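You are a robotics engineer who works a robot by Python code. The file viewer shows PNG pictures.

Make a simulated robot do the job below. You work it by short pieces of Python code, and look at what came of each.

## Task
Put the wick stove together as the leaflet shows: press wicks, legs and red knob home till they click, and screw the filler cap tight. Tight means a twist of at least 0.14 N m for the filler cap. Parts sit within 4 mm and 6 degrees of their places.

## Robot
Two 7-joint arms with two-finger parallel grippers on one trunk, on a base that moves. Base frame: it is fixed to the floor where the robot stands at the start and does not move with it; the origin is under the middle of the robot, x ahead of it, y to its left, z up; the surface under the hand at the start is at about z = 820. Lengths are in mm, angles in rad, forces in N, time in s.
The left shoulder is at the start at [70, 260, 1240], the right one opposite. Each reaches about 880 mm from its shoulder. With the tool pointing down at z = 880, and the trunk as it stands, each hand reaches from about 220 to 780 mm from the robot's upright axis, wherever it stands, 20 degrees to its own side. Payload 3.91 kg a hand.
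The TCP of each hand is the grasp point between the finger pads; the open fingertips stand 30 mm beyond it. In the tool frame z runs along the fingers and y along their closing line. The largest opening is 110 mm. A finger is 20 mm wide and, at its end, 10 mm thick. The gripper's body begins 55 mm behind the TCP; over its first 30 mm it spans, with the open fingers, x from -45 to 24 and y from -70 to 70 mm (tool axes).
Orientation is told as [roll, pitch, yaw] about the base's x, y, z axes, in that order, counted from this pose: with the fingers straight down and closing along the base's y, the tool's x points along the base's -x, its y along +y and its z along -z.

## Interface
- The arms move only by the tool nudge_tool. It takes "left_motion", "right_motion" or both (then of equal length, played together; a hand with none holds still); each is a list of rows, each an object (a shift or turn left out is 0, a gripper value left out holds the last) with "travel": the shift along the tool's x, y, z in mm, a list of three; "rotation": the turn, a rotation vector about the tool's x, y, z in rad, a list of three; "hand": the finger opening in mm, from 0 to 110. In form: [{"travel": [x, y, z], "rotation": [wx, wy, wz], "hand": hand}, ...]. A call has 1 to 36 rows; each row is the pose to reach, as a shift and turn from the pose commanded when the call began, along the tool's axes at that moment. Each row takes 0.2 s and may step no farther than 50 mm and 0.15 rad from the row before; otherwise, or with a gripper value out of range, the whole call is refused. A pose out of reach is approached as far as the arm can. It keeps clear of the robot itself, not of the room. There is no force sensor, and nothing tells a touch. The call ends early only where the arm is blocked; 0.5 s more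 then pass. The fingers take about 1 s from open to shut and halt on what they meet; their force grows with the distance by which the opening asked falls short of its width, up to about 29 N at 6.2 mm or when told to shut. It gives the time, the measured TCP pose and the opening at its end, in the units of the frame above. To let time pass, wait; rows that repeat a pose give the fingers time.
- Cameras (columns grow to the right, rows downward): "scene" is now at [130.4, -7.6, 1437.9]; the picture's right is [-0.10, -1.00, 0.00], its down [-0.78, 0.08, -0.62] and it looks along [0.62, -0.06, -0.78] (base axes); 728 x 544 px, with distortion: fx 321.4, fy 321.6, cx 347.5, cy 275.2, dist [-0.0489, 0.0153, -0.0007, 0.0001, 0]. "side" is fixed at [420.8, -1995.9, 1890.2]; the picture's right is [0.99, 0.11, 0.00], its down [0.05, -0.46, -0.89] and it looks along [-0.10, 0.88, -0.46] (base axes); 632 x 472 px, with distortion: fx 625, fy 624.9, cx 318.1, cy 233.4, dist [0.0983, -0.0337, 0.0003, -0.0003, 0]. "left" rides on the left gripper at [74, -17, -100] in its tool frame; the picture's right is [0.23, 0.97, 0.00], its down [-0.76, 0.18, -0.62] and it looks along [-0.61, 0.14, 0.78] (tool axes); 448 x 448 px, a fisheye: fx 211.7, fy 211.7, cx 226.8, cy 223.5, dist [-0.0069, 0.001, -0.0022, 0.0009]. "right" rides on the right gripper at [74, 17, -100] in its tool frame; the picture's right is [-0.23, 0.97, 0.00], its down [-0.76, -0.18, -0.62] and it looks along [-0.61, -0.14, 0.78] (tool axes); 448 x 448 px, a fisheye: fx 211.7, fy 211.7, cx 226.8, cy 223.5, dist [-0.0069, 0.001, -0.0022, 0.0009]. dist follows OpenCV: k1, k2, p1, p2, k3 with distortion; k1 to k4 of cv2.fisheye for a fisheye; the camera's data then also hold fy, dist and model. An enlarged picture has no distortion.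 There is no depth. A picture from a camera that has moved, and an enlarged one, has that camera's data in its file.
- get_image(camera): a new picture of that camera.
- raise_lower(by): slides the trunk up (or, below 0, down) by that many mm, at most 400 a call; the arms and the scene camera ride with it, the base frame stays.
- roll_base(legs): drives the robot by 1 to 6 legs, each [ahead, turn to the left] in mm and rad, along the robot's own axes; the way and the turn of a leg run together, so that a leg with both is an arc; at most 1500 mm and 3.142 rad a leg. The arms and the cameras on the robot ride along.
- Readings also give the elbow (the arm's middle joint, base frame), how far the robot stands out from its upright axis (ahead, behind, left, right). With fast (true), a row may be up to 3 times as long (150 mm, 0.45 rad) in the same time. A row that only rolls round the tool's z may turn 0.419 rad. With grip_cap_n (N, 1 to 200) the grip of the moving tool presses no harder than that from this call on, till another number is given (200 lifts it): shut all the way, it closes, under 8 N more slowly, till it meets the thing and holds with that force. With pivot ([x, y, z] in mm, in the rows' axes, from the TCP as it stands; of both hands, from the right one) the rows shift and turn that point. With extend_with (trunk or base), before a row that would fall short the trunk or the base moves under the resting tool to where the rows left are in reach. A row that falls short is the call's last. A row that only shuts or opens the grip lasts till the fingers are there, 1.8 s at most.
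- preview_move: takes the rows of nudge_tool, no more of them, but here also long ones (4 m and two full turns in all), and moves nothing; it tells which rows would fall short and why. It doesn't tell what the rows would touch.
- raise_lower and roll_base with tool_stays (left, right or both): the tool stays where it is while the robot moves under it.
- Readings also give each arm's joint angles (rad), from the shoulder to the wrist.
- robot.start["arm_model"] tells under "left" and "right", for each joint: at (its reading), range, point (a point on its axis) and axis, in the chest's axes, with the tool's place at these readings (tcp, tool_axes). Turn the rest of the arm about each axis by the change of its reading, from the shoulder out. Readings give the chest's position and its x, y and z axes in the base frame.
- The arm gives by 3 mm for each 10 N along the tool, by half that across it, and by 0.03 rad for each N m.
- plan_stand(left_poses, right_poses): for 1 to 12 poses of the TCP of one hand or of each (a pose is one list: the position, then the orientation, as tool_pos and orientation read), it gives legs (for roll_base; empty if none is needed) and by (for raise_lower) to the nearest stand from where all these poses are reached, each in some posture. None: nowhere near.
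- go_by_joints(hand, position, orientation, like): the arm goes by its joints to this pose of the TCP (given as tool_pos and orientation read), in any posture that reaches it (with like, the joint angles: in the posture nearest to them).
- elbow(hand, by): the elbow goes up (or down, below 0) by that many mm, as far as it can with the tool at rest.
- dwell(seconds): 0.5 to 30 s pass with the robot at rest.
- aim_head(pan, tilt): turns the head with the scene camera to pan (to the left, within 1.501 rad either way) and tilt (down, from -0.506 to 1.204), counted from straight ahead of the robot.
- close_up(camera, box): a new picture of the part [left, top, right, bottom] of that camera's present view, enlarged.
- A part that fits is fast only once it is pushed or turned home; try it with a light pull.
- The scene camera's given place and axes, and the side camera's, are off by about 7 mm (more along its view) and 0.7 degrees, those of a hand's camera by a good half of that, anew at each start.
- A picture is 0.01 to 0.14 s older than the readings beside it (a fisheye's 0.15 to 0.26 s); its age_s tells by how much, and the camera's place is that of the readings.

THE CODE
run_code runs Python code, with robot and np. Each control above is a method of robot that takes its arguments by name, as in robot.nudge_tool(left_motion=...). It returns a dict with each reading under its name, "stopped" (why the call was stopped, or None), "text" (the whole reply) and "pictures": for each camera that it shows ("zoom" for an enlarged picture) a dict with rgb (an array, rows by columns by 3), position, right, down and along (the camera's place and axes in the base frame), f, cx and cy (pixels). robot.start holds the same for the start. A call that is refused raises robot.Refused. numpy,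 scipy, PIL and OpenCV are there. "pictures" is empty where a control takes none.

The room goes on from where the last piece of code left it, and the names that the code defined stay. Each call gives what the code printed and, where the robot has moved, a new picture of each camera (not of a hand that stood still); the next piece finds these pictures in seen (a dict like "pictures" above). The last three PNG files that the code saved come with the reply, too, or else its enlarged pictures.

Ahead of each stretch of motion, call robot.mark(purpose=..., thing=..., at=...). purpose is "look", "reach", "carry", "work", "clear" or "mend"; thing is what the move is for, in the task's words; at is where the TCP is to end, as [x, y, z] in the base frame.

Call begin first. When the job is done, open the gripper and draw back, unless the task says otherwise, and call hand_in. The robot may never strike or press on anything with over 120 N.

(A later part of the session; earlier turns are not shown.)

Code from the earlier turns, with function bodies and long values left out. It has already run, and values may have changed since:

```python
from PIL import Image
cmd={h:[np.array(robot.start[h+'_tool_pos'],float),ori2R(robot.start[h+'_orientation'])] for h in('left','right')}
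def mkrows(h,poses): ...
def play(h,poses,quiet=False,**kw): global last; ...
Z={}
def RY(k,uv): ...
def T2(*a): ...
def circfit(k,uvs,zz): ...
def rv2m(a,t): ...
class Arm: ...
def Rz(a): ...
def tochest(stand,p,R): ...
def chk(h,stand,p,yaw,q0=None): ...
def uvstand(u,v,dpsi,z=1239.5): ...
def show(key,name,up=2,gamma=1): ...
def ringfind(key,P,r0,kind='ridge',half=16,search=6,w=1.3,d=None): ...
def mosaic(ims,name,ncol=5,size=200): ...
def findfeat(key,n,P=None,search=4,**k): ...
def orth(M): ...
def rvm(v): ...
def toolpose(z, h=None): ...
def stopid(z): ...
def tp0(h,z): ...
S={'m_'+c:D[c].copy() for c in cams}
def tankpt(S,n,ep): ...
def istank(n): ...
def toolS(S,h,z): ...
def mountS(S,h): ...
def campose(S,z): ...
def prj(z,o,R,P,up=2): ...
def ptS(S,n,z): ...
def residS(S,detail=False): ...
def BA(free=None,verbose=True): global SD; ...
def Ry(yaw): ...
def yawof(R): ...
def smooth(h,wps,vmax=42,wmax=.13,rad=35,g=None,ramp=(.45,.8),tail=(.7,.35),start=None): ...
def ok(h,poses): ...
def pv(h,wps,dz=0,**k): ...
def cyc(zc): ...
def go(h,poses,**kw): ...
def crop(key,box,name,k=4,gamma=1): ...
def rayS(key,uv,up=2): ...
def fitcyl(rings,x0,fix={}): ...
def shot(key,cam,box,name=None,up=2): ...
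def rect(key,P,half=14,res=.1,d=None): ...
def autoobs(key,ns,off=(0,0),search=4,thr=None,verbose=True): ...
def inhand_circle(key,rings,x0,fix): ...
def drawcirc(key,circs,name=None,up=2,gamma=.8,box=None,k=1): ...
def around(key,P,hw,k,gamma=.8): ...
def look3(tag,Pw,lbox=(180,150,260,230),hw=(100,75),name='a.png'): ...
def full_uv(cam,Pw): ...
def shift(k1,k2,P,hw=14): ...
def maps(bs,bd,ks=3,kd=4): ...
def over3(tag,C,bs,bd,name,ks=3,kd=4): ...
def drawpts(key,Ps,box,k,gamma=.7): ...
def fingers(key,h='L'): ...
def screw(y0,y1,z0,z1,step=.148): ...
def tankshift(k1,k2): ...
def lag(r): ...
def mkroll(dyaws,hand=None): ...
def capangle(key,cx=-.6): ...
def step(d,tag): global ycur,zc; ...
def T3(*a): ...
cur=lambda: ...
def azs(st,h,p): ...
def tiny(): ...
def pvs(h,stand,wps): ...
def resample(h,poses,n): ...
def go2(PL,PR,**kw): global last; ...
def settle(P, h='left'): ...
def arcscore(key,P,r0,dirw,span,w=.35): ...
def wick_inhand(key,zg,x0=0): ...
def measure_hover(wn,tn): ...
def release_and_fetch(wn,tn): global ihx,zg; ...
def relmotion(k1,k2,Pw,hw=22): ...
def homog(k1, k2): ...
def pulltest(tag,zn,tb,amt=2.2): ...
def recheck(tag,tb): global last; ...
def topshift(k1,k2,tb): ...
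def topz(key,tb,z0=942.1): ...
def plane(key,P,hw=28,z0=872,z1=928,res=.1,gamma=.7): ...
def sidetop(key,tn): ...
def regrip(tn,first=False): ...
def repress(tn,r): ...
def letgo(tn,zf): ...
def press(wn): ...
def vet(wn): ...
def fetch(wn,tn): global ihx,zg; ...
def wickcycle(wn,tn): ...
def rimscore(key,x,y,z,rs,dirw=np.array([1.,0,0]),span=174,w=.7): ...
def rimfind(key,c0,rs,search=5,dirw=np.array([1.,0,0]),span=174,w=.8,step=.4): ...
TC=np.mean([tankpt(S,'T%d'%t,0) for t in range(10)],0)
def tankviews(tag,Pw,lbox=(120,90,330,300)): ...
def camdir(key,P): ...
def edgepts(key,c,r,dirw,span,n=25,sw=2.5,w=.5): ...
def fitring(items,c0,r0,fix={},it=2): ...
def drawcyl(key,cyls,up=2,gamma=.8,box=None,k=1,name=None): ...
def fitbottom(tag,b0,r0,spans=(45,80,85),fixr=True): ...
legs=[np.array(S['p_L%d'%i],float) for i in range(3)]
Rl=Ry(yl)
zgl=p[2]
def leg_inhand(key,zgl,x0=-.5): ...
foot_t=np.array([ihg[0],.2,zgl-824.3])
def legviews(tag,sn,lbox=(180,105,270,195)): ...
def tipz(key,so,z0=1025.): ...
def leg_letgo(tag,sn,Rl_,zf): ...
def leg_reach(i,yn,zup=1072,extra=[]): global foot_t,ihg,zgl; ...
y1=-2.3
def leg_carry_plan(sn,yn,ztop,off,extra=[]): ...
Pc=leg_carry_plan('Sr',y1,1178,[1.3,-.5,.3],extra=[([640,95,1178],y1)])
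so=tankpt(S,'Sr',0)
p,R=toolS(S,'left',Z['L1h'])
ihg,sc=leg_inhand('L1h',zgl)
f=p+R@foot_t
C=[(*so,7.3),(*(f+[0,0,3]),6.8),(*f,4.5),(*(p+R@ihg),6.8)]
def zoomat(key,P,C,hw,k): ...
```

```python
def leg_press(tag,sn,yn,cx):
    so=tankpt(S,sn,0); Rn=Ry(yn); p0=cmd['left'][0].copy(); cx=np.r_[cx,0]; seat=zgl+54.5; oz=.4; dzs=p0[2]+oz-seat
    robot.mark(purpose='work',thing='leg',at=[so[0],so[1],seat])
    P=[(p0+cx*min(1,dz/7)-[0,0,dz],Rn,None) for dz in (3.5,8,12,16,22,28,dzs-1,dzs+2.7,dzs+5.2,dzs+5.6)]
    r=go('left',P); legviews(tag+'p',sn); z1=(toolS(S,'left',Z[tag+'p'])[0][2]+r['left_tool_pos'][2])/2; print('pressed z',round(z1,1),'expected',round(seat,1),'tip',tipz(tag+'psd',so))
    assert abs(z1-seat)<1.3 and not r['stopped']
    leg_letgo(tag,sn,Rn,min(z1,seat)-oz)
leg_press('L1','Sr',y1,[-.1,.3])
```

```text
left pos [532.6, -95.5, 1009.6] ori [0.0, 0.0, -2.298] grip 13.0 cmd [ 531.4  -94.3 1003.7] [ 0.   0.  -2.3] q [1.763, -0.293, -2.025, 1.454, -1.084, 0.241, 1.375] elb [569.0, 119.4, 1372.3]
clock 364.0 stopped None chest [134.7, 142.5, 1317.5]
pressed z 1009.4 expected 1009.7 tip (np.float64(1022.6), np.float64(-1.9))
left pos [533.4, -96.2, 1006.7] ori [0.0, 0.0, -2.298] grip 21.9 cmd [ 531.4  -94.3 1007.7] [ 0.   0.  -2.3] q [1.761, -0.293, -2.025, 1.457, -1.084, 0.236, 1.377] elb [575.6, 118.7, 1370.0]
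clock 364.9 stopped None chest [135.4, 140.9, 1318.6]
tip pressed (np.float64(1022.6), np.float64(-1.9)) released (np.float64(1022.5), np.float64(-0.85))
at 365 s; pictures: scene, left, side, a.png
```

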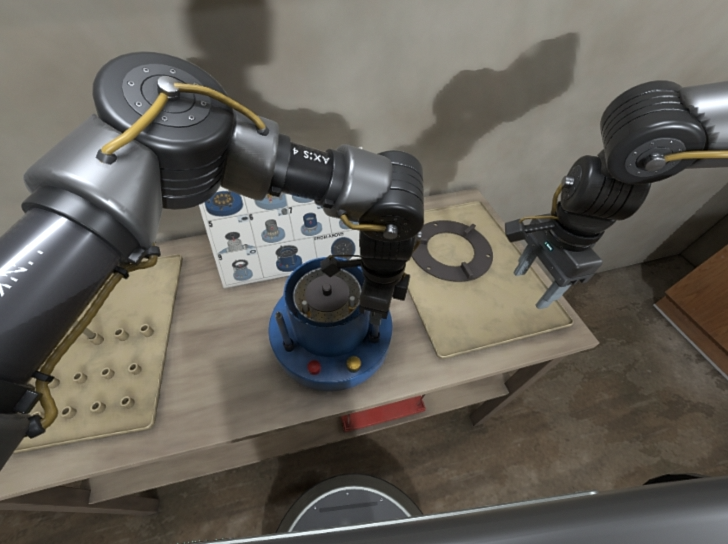

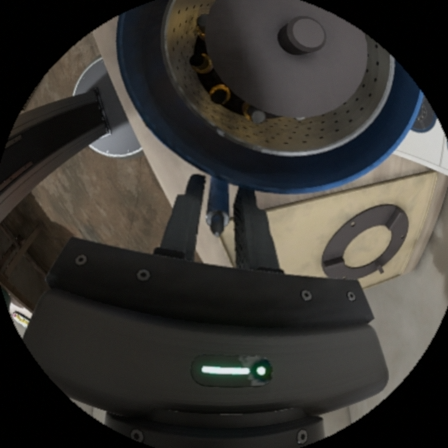

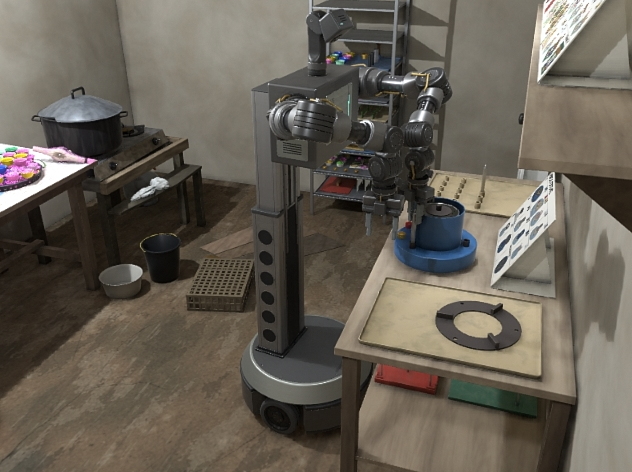

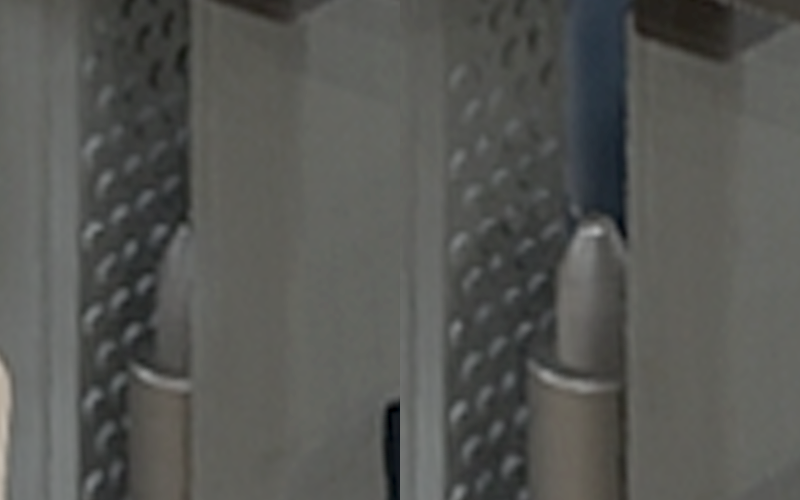

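```python
y2=-3.3; leg_reach(2,y2,zup=1085)
def leg_carry_low(sn,yn,off,via):
    so=tankpt(S,sn,0); Rn=Ry(yn); q=cmd['left'][0].copy(); tg=so+[0,0,12]-Rn@foot_t-np.array(off)
    P=smooth('left',[([q[0],q[1],1025],yn),(via,yn),(tg,yn)],rad=[26,70],vmax=42,ramp=(.25,.5,.8),tail=(.7,.35,.1))
    X=np.array([q]+[p for p,_,_ in P]); D=np.vstack([np.linspace(a,b,10) for a,b in zip(X[:-1],X[1:])]); rr=np.linalg.norm(D[:,:2]-TC[:2],axis=1); print('clearance',(rr-93).min().round(1)); assert (rr-93).min()>10
    print(np.round(X).astype(int).tolist()); return P
Pc=leg_carry_low('Sf',y2,[1.,0,.3],[757,60,1058])
so=tankpt(S,'Sf',0); robot.mark(purpose='carry',thing='leg',at=[so[0],so[1],1010])
r=go('left',settle(Pc)); legviews('L2h','Sf'); p,R=toolS(S,'left',Z['L2h']); print(leg_inhand('L2h',zgl)); f=p+R@foot_t; print('foot',f,'socket',so)
C=[(*so,7.3),(*(f+[0,0,3]),6.8),(*f,4.5),(*so,10.7)]
Image.fromarray(np.hstack([zoomat('L2h',so+[0,0,8],C,150,3),zoomat('L2hsd',so+[0,0,8],C,90,5)])).save('b.png')
```

```text
[[531, -94, 1021, -230], [531, -94, 1048, -230], [539, -81, 1084, -232], [559, -41, 1080, -239], [579, -2, 1077, -246], [600, 38, 1074, -252], [620, 77, 1070, -259], [641, 117, 1067, -266], [661, 156, 1064, -273], [682, 196, 1060, -279], [702, 235, 1057, -286], [723, 275, 1054, -293], [743, 314, 1050, -299], [763, 353, 1047, -306], [784, 393, 1044, -313], [804, 432, 1040, 309], [825, 472, 1037, 302], [836, 494, 1007, 298], [836, 494, 981, 298], [836, 494, 963, 298], [836, 494, 955, 298]]
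left pos [835.2, 495.1, 956.4] ori [-0.004, -0.001, 2.985] grip 13.0 cmd [836.4 494.3 954.7] [0.   0.   2.98] q [1.649, 0.902, -2.187, 1.114, -1.086, 0.278, -1.122] elb [622.8, 544.2, 1317.5]
clock 370.2 stopped None chest [135.7, 141.8, 1314.0]
[835.97 495.42 956.07] [-1.4   0.2   1.57] 0.3961076 expected [  1.04   0.11 -11.27]
clearance 13.4
[[836, 494, 955], [836, 494, 965], [836, 494, 985], [836, 490, 1016], [829, 454, 1028], [822, 414, 1031], [814, 375, 1034], [807, 335, 1037], [800, 295, 1040], [793, 256, 1043], [786, 216, 1046], [778, 177, 1049], [771, 137, 1052], [763, 98, 1055], [754, 59, 1055], [742, 20, 1053], [729, -18, 1049], [720, -44, 1046], [715, -57, 1045], [714, -61, 1044]]
left pos [714.7, -62.0, 1044.4] ori [-0.004, 0.001, 2.986] grip 13.0 cmd [ 713.7  -61.3 1044.4] [0.   0.   2.98] q [1.721, -0.202, -2.068, 0.88, -1.246, 0.443, -0.269] elb [597.7, 145.9, 1357.2]
clock 374.6 stopped None chest [135.6, 140.5, 1317.8]
(array([1.8 , 0.  , 1.57]), np.float32(0.19312249))
foot [713.59 -60.67 912.35] socket [713.24 -61.25 900.98]
at 375 s; pictures: scene, left, side, a.png, b.png
```

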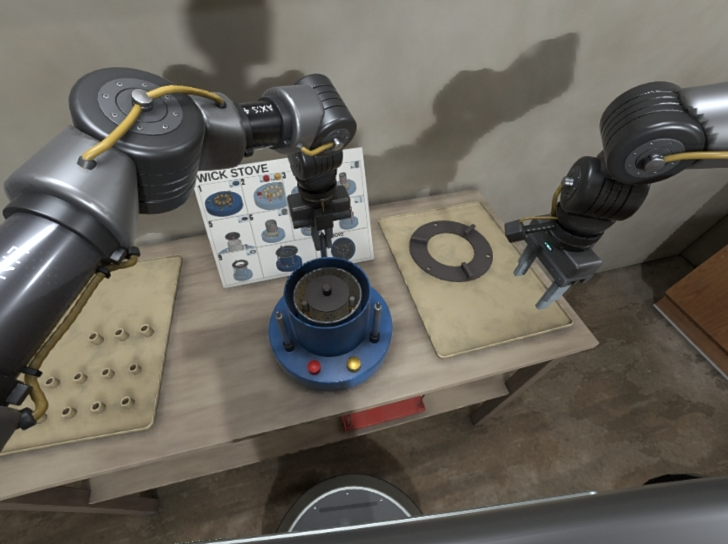

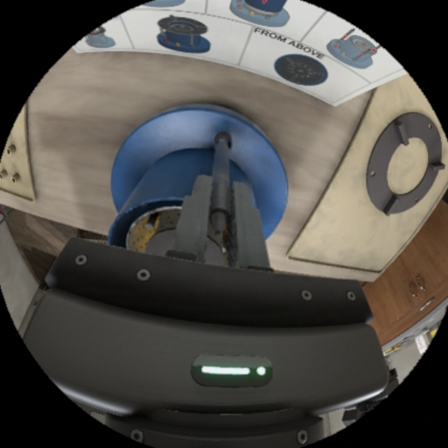

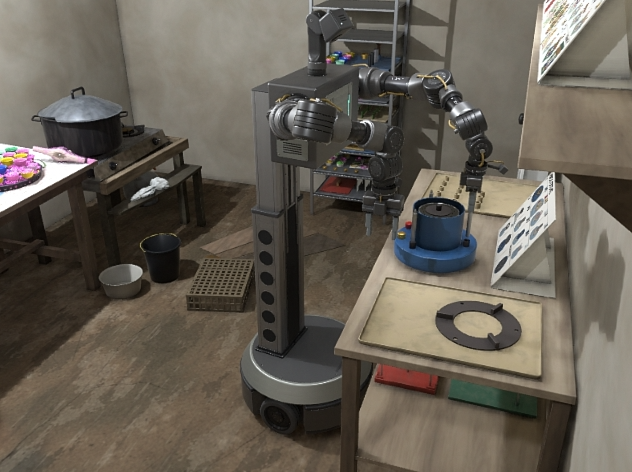

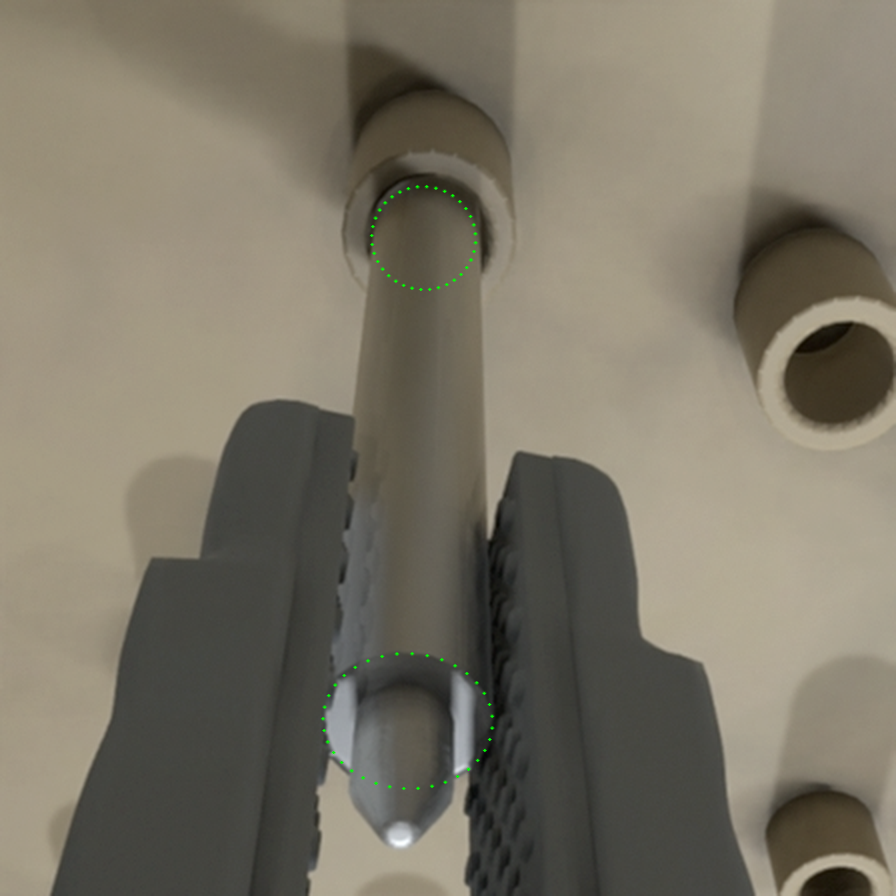

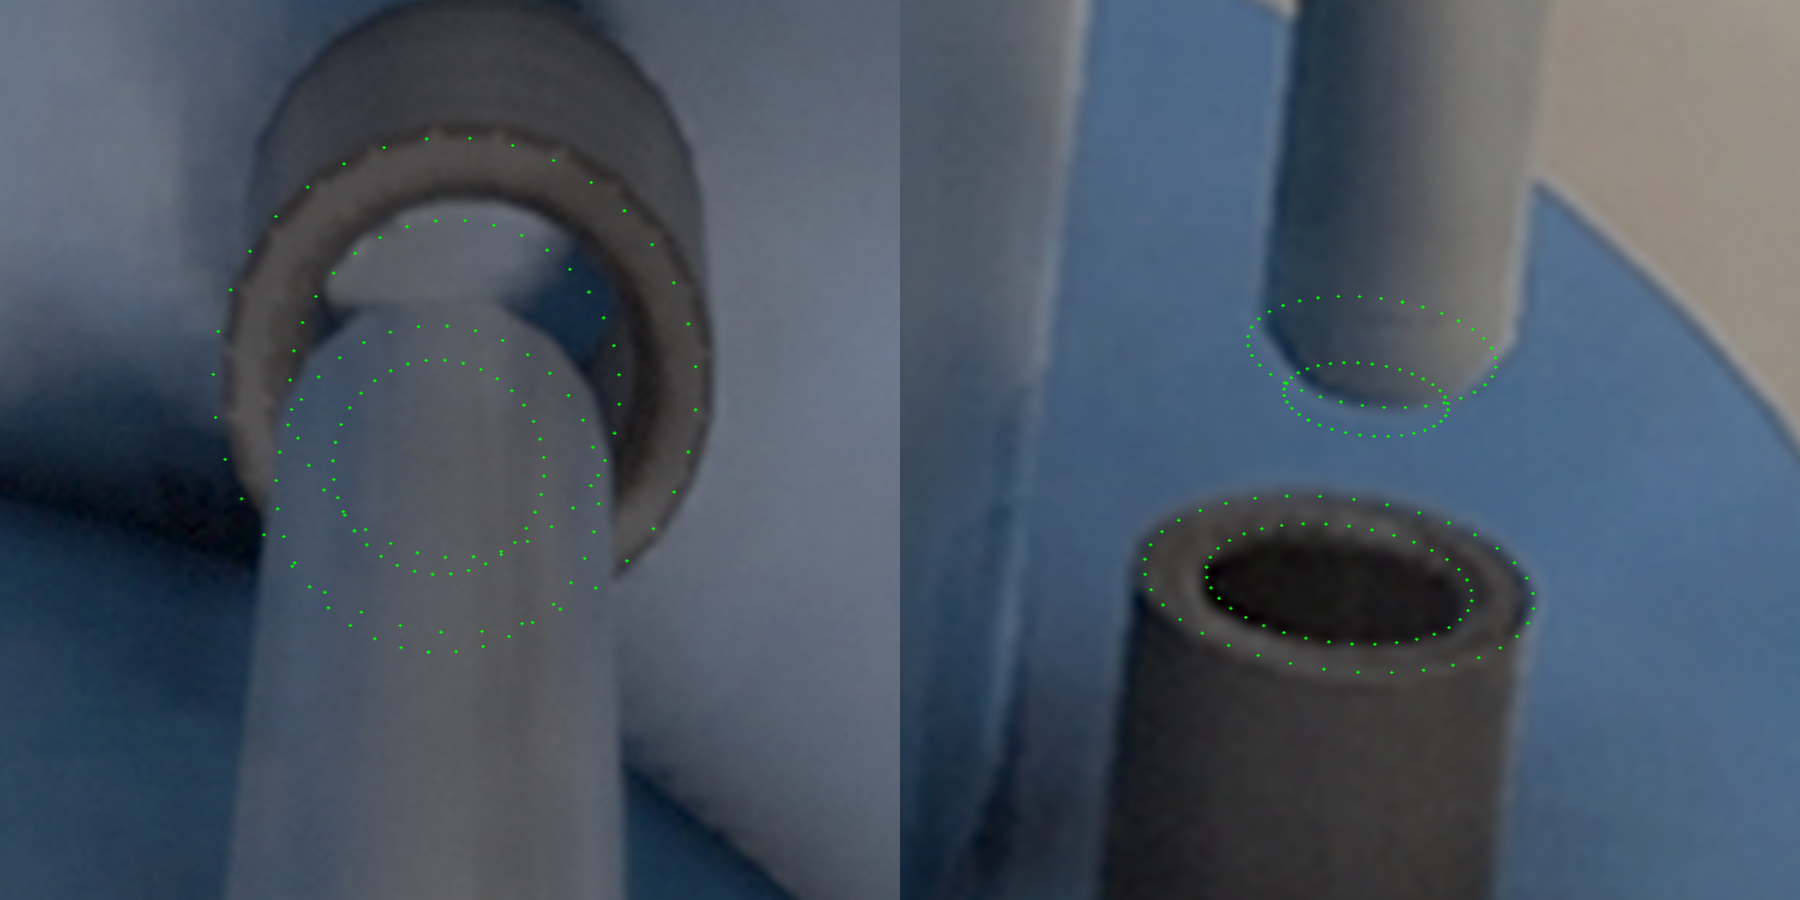

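```python
zgl=955.4
leg_press('L2','Sf',y2,[-1.4,-1.0])
```

```text
left pos [713.2, -61.4, 1009.3] ori [-0.002, 0.001, 2.986] grip 13.0 cmd [ 712.3  -62.3 1003.9] [0.   0.   2.98] q [1.655, -0.216, -2.096, 0.838, -1.204, 0.417, -0.276] elb [595.7, 144.3, 1334.9]
clock 376.6 stopped None chest [134.7, 140.9, 1319.0]
pressed z 1009.4 expected 1009.9 tip (np.float64(1028.85), np.float64(-1.9))
left pos [714.4, -62.1, 1007.7] ori [-0.002, 0.001, 2.986] grip 21.8 cmd [ 712.3  -62.3 1007.7] [0.   0.   2.98] q [1.653, -0.215, -2.093, 0.846, -1.204, 0.41, -0.272] elb [595.1, 141.8, 1334.6]
clock 377.5 stopped None chest [136.1, 141.6, 1319.2]
tip pressed (np.float64(1028.85), np.float64(-1.9)) released (np.float64(1027.45), np.float64(-3.0))
at 377 s; pictures: scene, left, side, a.png
```

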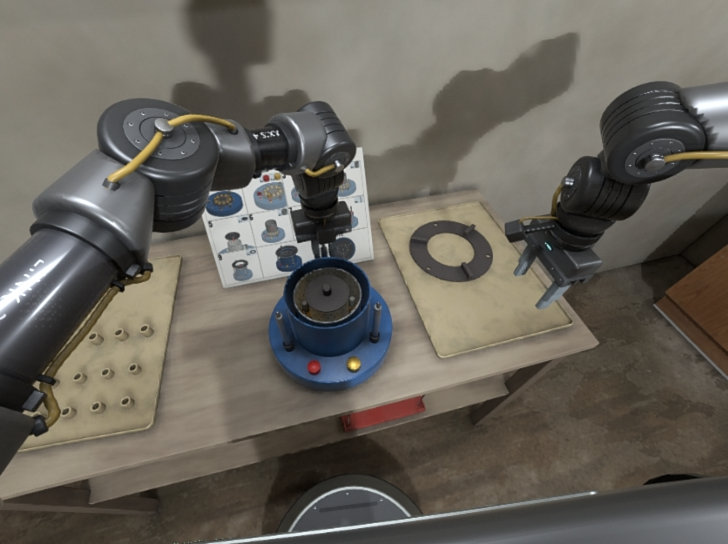

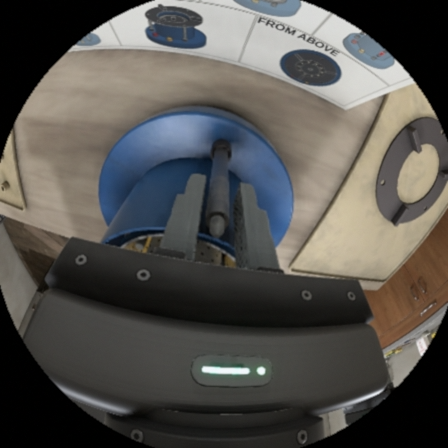

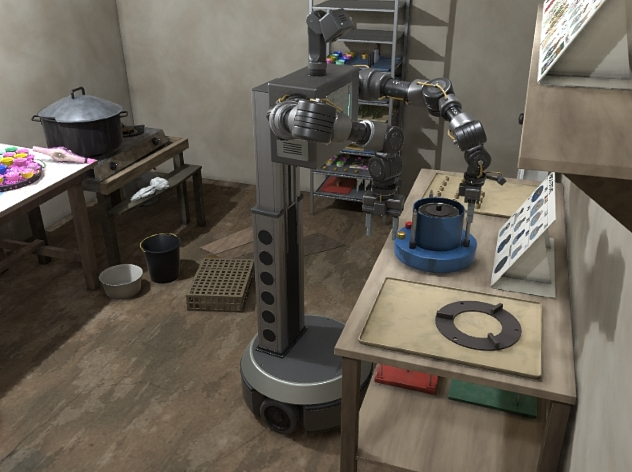

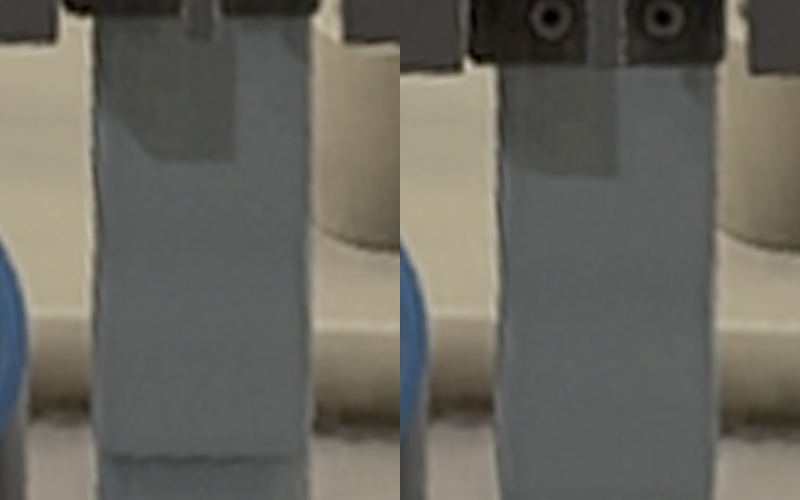

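```python
so=tankpt(S,'Sf',0); u=full_uv('scene',so+[0,0,110]); shot('L2r2','scene',[u[0]-60,u[1]-45,u[0]+61,u[1]+45])
Image.fromarray(np.hstack([plane(k,so,hw=20,z0=965,z1=1045) for k in('L2ps','L2rs','L2r2')])).save('a.png')
```

```text
at 377 s; pictures: a.png
```

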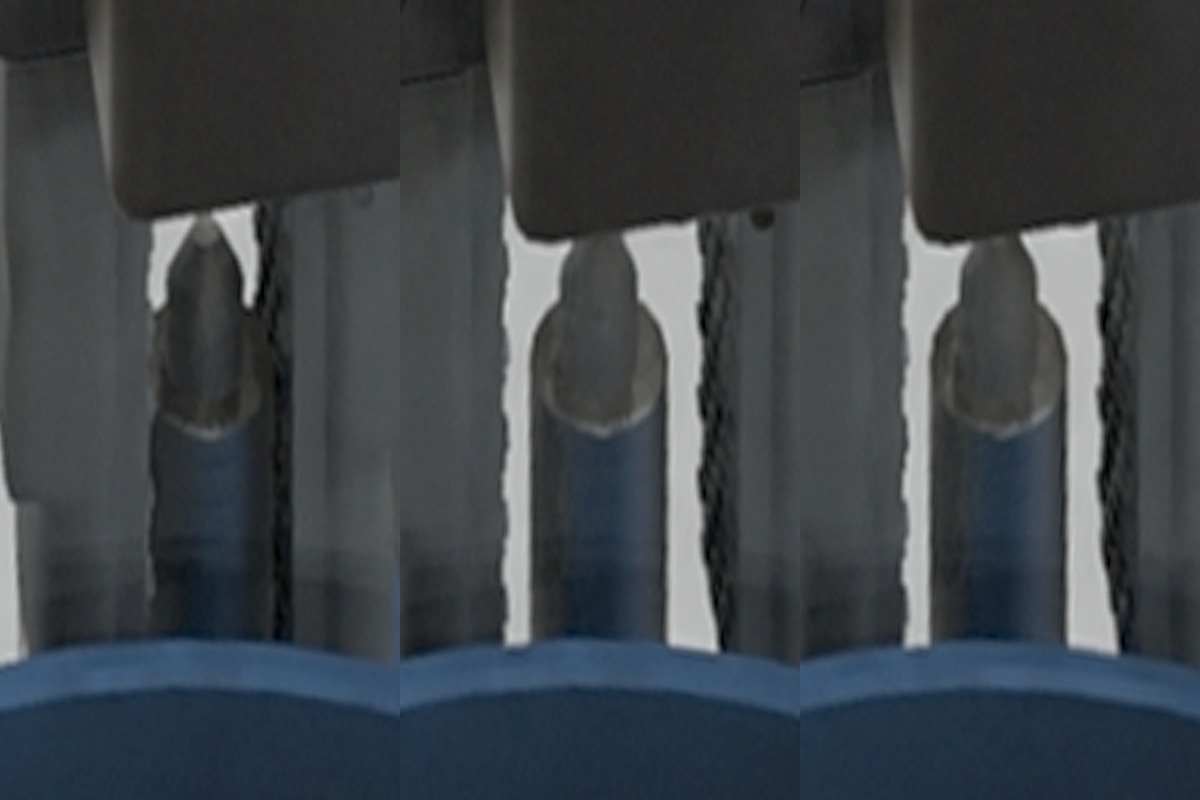

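```python
p0=cmd['left'][0].copy(); y0=yawof(cmd['left'][1])
robot.mark(purpose='clear',thing='leg',at=[680,300,1090])
P=smooth('left',[([p0[0],p0[1],1085],y0),([680,300,1090],y0)],rad=[20],vmax=46,ramp=(.3,.6),tail=(.7,.35))
P=[(p,R,22 if k<3 else 60) for k,(p,R,g) in enumerate(P)]; print(np.round([p for p,_,_ in P]).astype(int).tolist())
r=go('left',settle(P))
Pw=np.array([TC[0],TC[1],965]); u=full_uv('scene',Pw); shot('lg_s','scene',[u[0]-72,u[1]-54,u[0]+73,u[1]+54]); u=full_uv('side',Pw); shot('lg_sd','side',[u[0]-52,u[1]-39,u[0]+53,u[1]+39])
A=np.hstack([plane('lg_sd',tankpt(S,n,0),hw=15,z0=995,z1=1035) for n in('Sl','Sr','Sf')]); B=np.hstack([plane('lg_s',tankpt(S,n,0),hw=15,z0=995,z1=1035) for n in('Sl','Sr','Sf')])
im=np.vstack([A,B]); im[120,::8]=(0,255,0); im[520,::8]=(0,255,0); Image.fromarray(im).save('a.png')
print([tipz('lg_sd',tankpt(S,n,0)) for n in('Sl','Sr','Sf')])
cr=np.array([712.5,-446.9,829.5]); u=full_uv('scene',cr); shot('rg0s','scene',[u[0]-60,u[1]-45,u[0]+61,u[1]+45]); u=full_uv('side',cr); shot('rg0sd','side',[u[0]-52,u[1]-39,u[0]+53,u[1]+39])
pol=lambda c,r_,a,z:np.array([c[0]+r_*np.cos(np.radians(a)),c[1]+r_*np.sin(np.radians(a)),z])
def ringC(c,a0): return [(*c,120.5),(*c,68)]+[(*pol(c,106,a0+120*k,c[2]),5) for k in range(3)]+[(*pol(c,r_,a0+180+120*k,c[2]+17.5),.3) for k in range(3) for r_ in(70,116)]
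drawcirc('rg0s',ringC(cr,-11),'b.png'); drawcirc('rg0sd',ringC(cr,-11),'c.png')
```

```text
[[712, -62, 1021], [712, -62, 1047], [711, -49, 1084], [707, -6, 1086], [703, 37, 1086], [700, 81, 1087], [696, 124, 1088], [692, 168, 1088], [688, 211, 1089], [684, 254, 1089], [681, 285, 1090], [680, 300, 1090]]
left pos [680.3, 300.1, 1090.6] ori [0.0, 0.002, 2.988] grip 59.9 cmd [ 680.  300. 1090.] [0.   0.   2.98] q [2.009, 0.813, -2.091, 2.072, -1.26, 0.166, -0.182] elb [618.1, 519.9, 1424.7]
clock 380.3 stopped None chest [136.4, 141.9, 1316.7]
[(np.float64(1022.7), np.float64(-0.05)), (np.float64(1023.8), np.float64(0.45)), (np.float64(1022.4), np.float64(-0.4))]
at 380 s; pictures: scene, left, side, a.png, b.png, c.png
```

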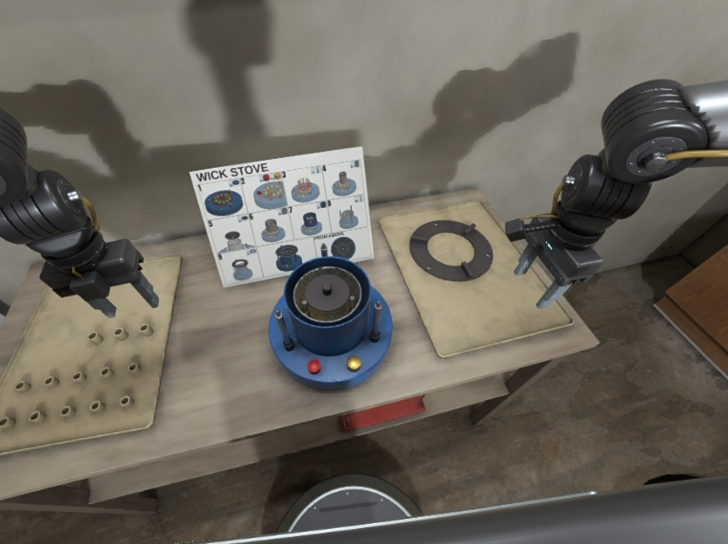

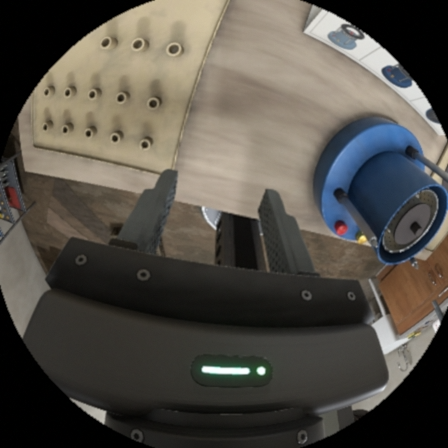

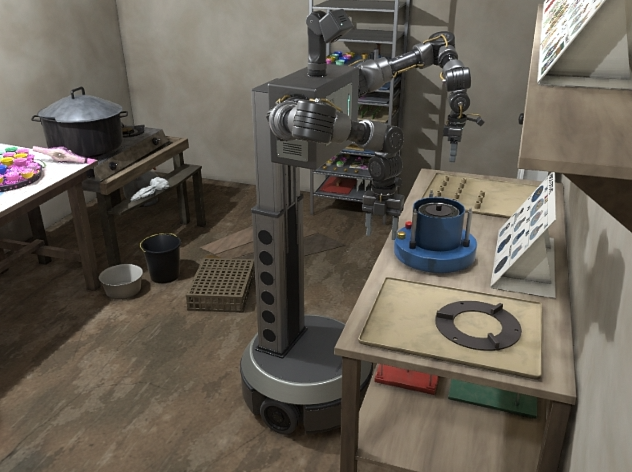

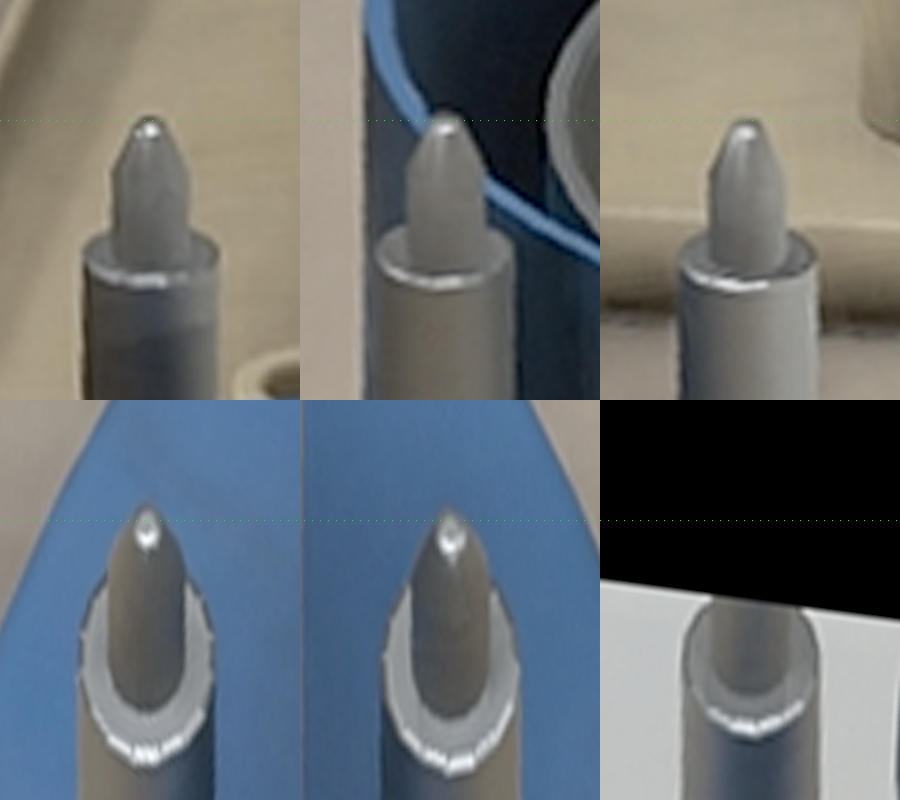

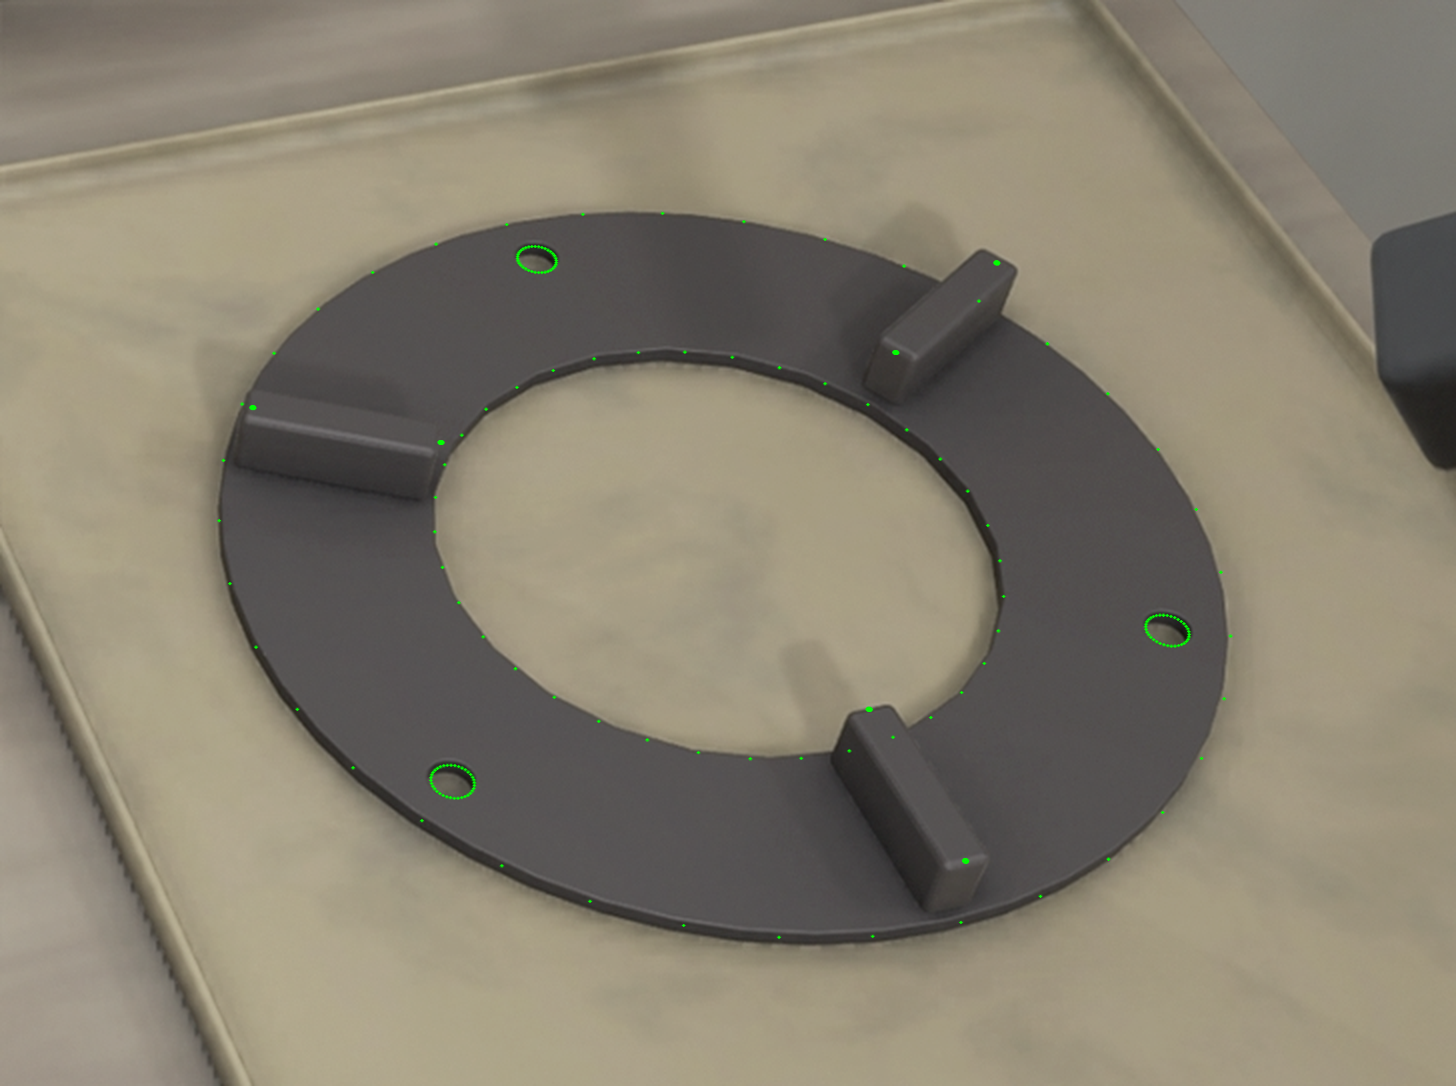

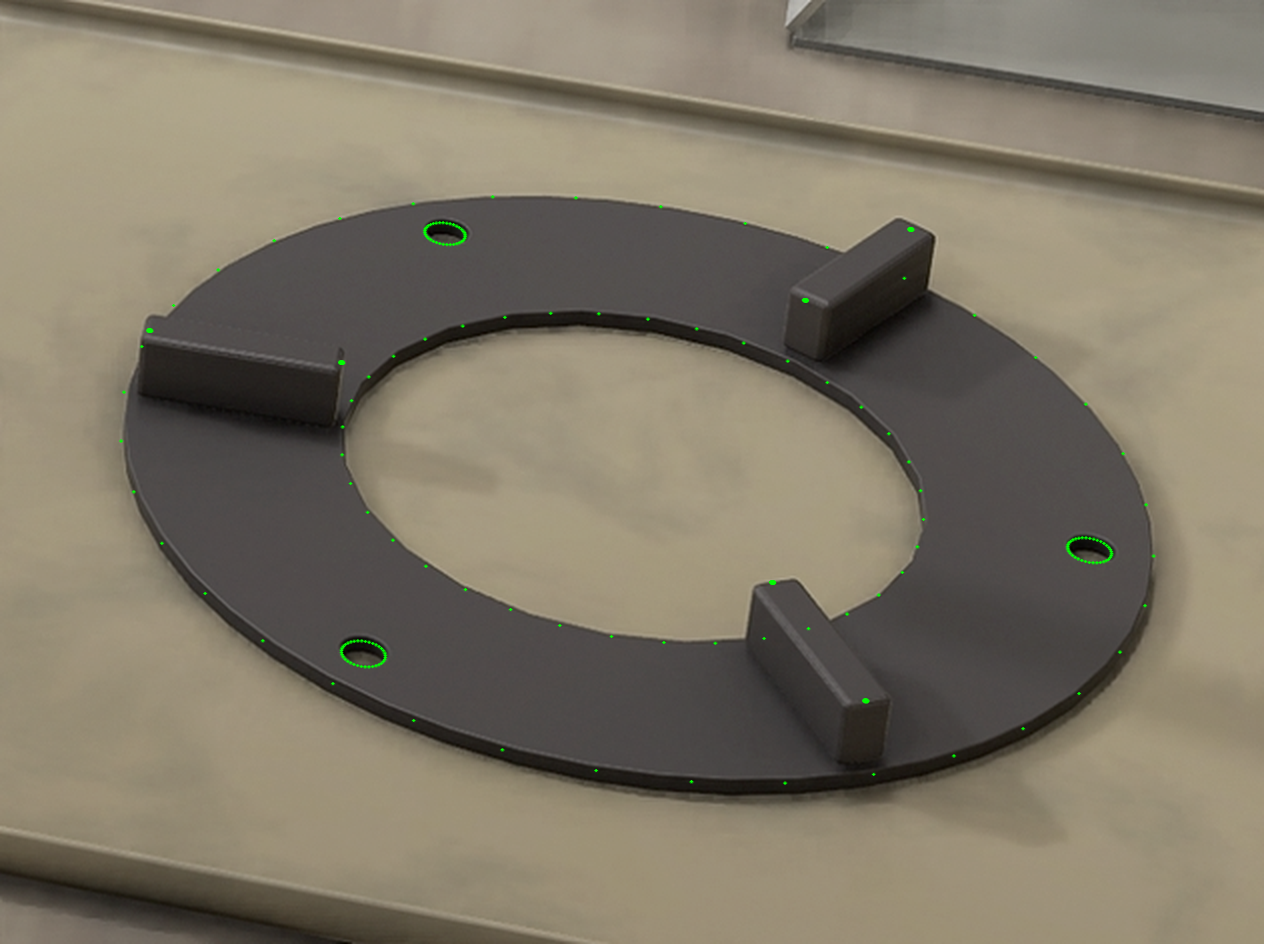

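```python
cr=np.array([712.5,-446.9,830.2]); a0=-11.0; yg=np.radians(a0-90); Rg=Ry(yg); gp=pol(cr,93,a0+180,862.5)
robot.mark(purpose='reach',thing='ring',at=gp.tolist())
tg=np.r_[gp[:2],886]-[1.3,-1.6,-.7]
P=smooth('right',[([tg[0],tg[1],945],yg),(tg,yg)],rad=40,g=64,vmax=44,ramp=(.4,.7),tail=(.6,.35,.12)); print(np.round([p for p,_,_ in P]).astype(int).tolist())
r=go('right',settle(P,'right')); shot('rg1','right',(165,105,295,235)); shot('rg1w','right',(150,20,420,290))
def ribbox(c,a,z,r0=70,r1=116,hw=6): 
    e=np.array([np.cos(np.radians(a)),np.sin(np.radians(a)),0]); t=np.array([-e[1],e[0],0]); c=np.array([c[0],c[1],z])
    return [(*(c+e*r_+t*w),.05) for r_ in np.linspace(r0,r1,9) for w in(-hw,hw)]+[(*(c+e*r_+t*w),.05) for r_ in (r0,r1) for w in(-3,0,3)]
drawcirc('rg1',ringC(cr,a0)[:5]+ribbox(cr,a0+180,848)+ribbox(cr,a0+180,830.2),'a.png'); drawcirc('rg1w',ringC(cr,a0),'b.png')
p,R=toolS(S,'right',Z['rg1']); print(p,R.T@(gp-p))
```

```text
[[438, -351, 1066], [461, -360, 1051], [494, -374, 1029], [527, -388, 1007], [560, -402, 985], [593, -416, 963], [618, -427, 931], [620, -428, 906], [620, -428, 892], [620, -428, 887]]
right pos [618.9, -428.8, 885.8] ori [0.0, 0.0, -1.768] grip 63.3 cmd [ 619.9 -427.6  886.7] [ 0.    0.   -1.76] q [1.477, 0.386, -2.299, 0.796, -0.918, 0.433, -2.691] elb [411.2, -356.4, 1259.7]
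clock 383.0 stopped None chest [136.5, 141.4, 1315.5]
[ 619.75 -430.03  885.79] [ 1.17  1.26 23.28]
at 383 s; pictures: scene, right, side, a.png, b.png
```

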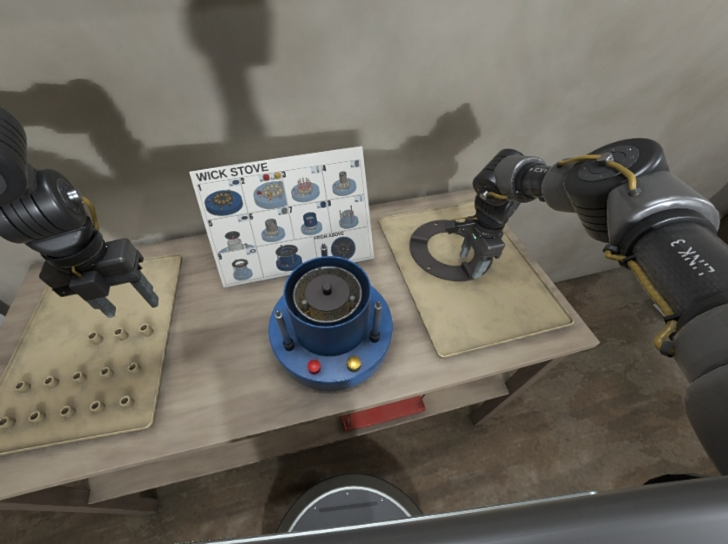

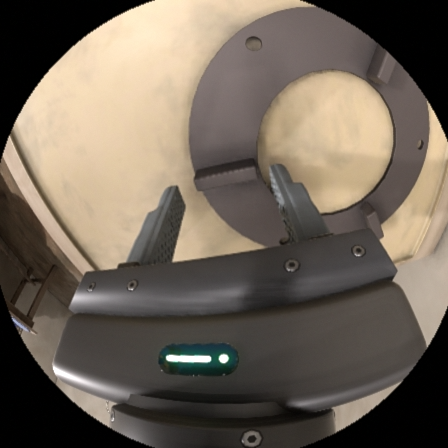

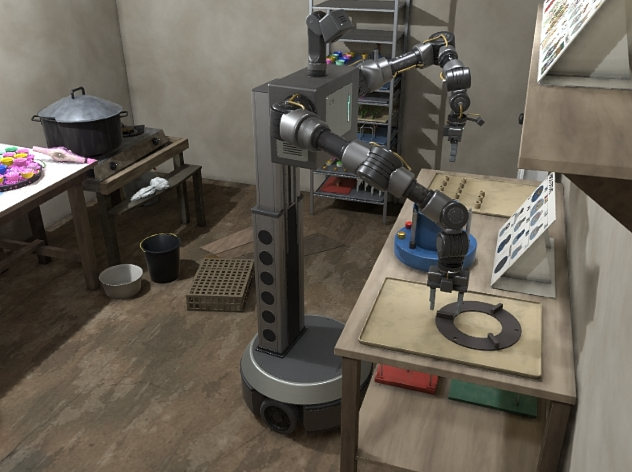

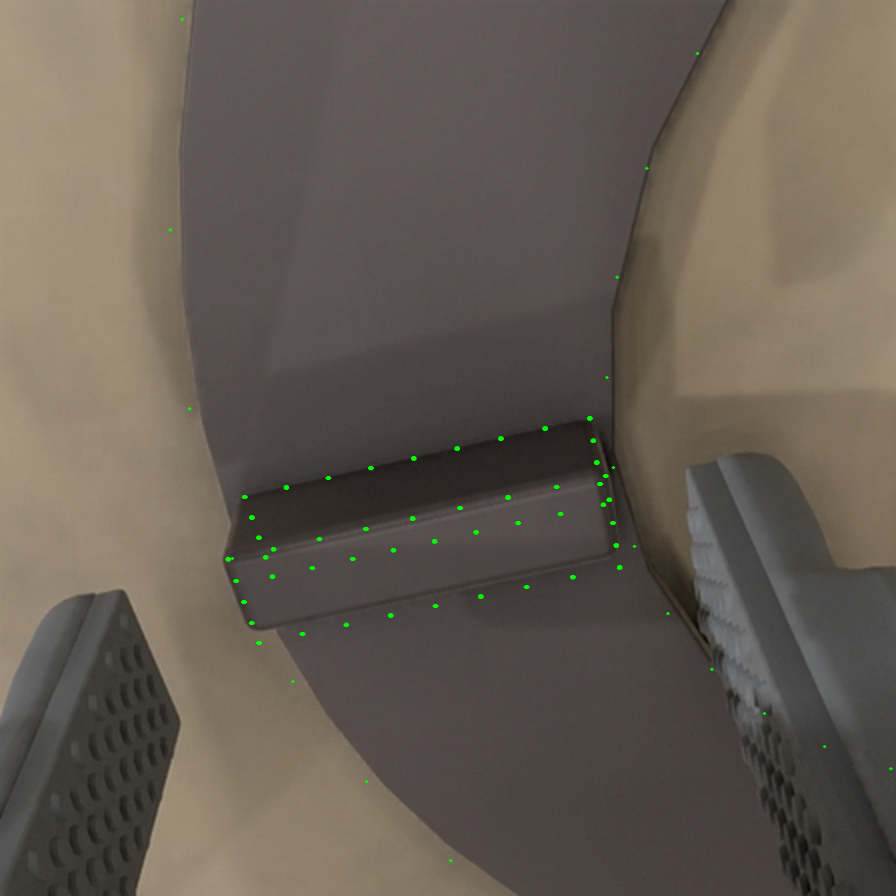

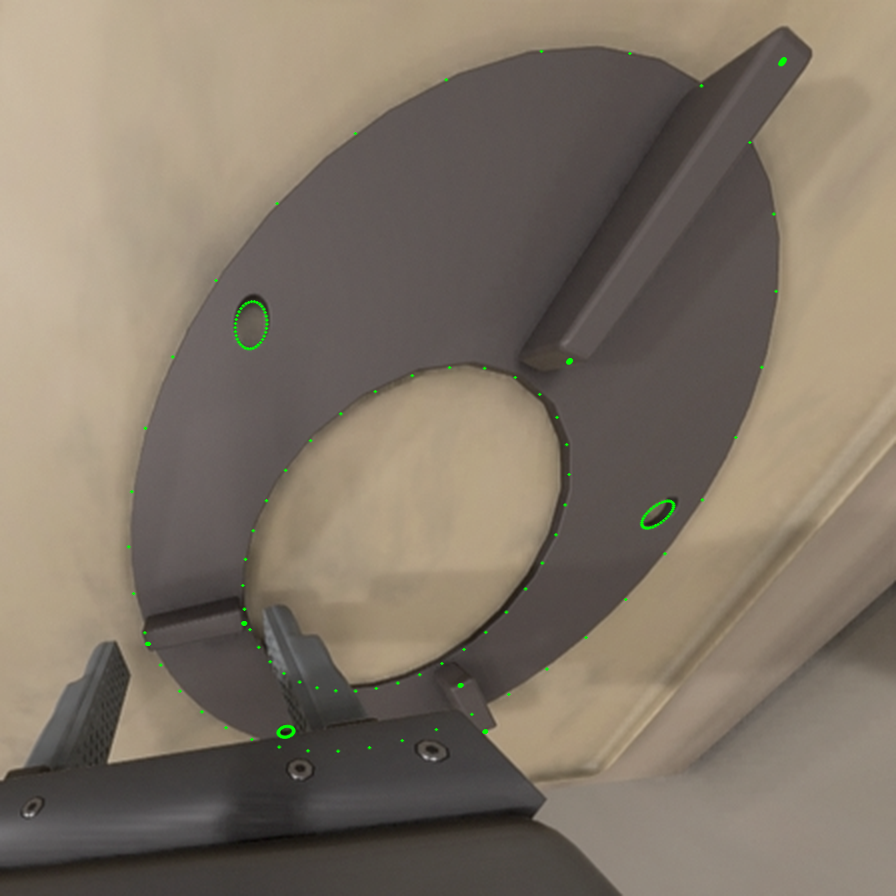

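```python
p0=cmd['right'][0].copy(); cx=Rg@np.array([1.5,1.1,0])
P=[(p0+cx*min(1,dz/12)-[0,0,dz],Rg,g) for dz,g in ((7,60),(16,58),(22,58),(23.3,58))]; P.append((P[-1][0],Rg,0))
r=go('right',P); assert 42<r['right_grip_width']<49
shot('rg2','right',(165,20,425,280)); p,R=toolS(S,'right',Z['rg2']); ihr=R.T@(cr-p); print('in tool',ihr,p); zgr=p[2]
p0=cmd['right'][0].copy(); pl=pol(TC,93,160.7,1046)
robot.mark(purpose='carry',thing='ring',at=pl.tolist())
r=go('right',settle([(p0+[0,0,dz],Rg,None) for dz in (3,10,19,25,27)],'right'))
shot('rg3','right',(165,20,425,280)); u=full_uv('side',cr+[0,0,25]); shot('rg3sd','side',[u[0]-52,u[1]-39,u[0]+53,u[1]+39]); u=full_uv('scene',cr+[0,0,25]); shot('rg3s','scene',[u[0]-60,u[1]-45,u[0]+61,u[1]+45])
p,R=toolS(S,'right',Z['rg3']); c=p+R@ihr; print(c)
Image.fromarray(np.hstack([drawcirc('rg2',ringC(cr,a0)),drawcirc('rg3',ringC(c,a0))])).save('a.png'); drawcirc('rg3sd',ringC(c,a0),'b.png'); drawcirc('rg3s',ringC(c,a0),'c.png')
```

```text
right pos [621.5, -428.7, 863.0] ori [0.0, 0.0, -1.766] grip 47.7 cmd [ 621.3 -426.3  863.4] [ 0.    0.   -1.76] q [1.419, 0.346, -2.323, 0.702, -0.881, 0.469, -2.7] elb [416.9, -347.4, 1241.2]
clock 385.0 stopped None chest [136.5, 141.4, 1315.5]
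in tool [-0.1  91.89 33.35] [ 622.41 -428.92  863.62]
right pos [621.4, -427.2, 888.1] ori [-0.003, 0.002, -1.768] grip 47.6 cmd [ 621.3 -426.3  890.4] [ 0.    0.   -1.76] q [1.485, 0.384, -2.302, 0.799, -0.923, 0.44, -2.688] elb [414.2, -360.4, 1265.3]
clock 386.6 stopped None chest [136.6, 141.0, 1316.1]
[ 711.26 -446.04  855.95]
at 387 s; pictures: scene, right, side, a.png, b.png, c.png
```

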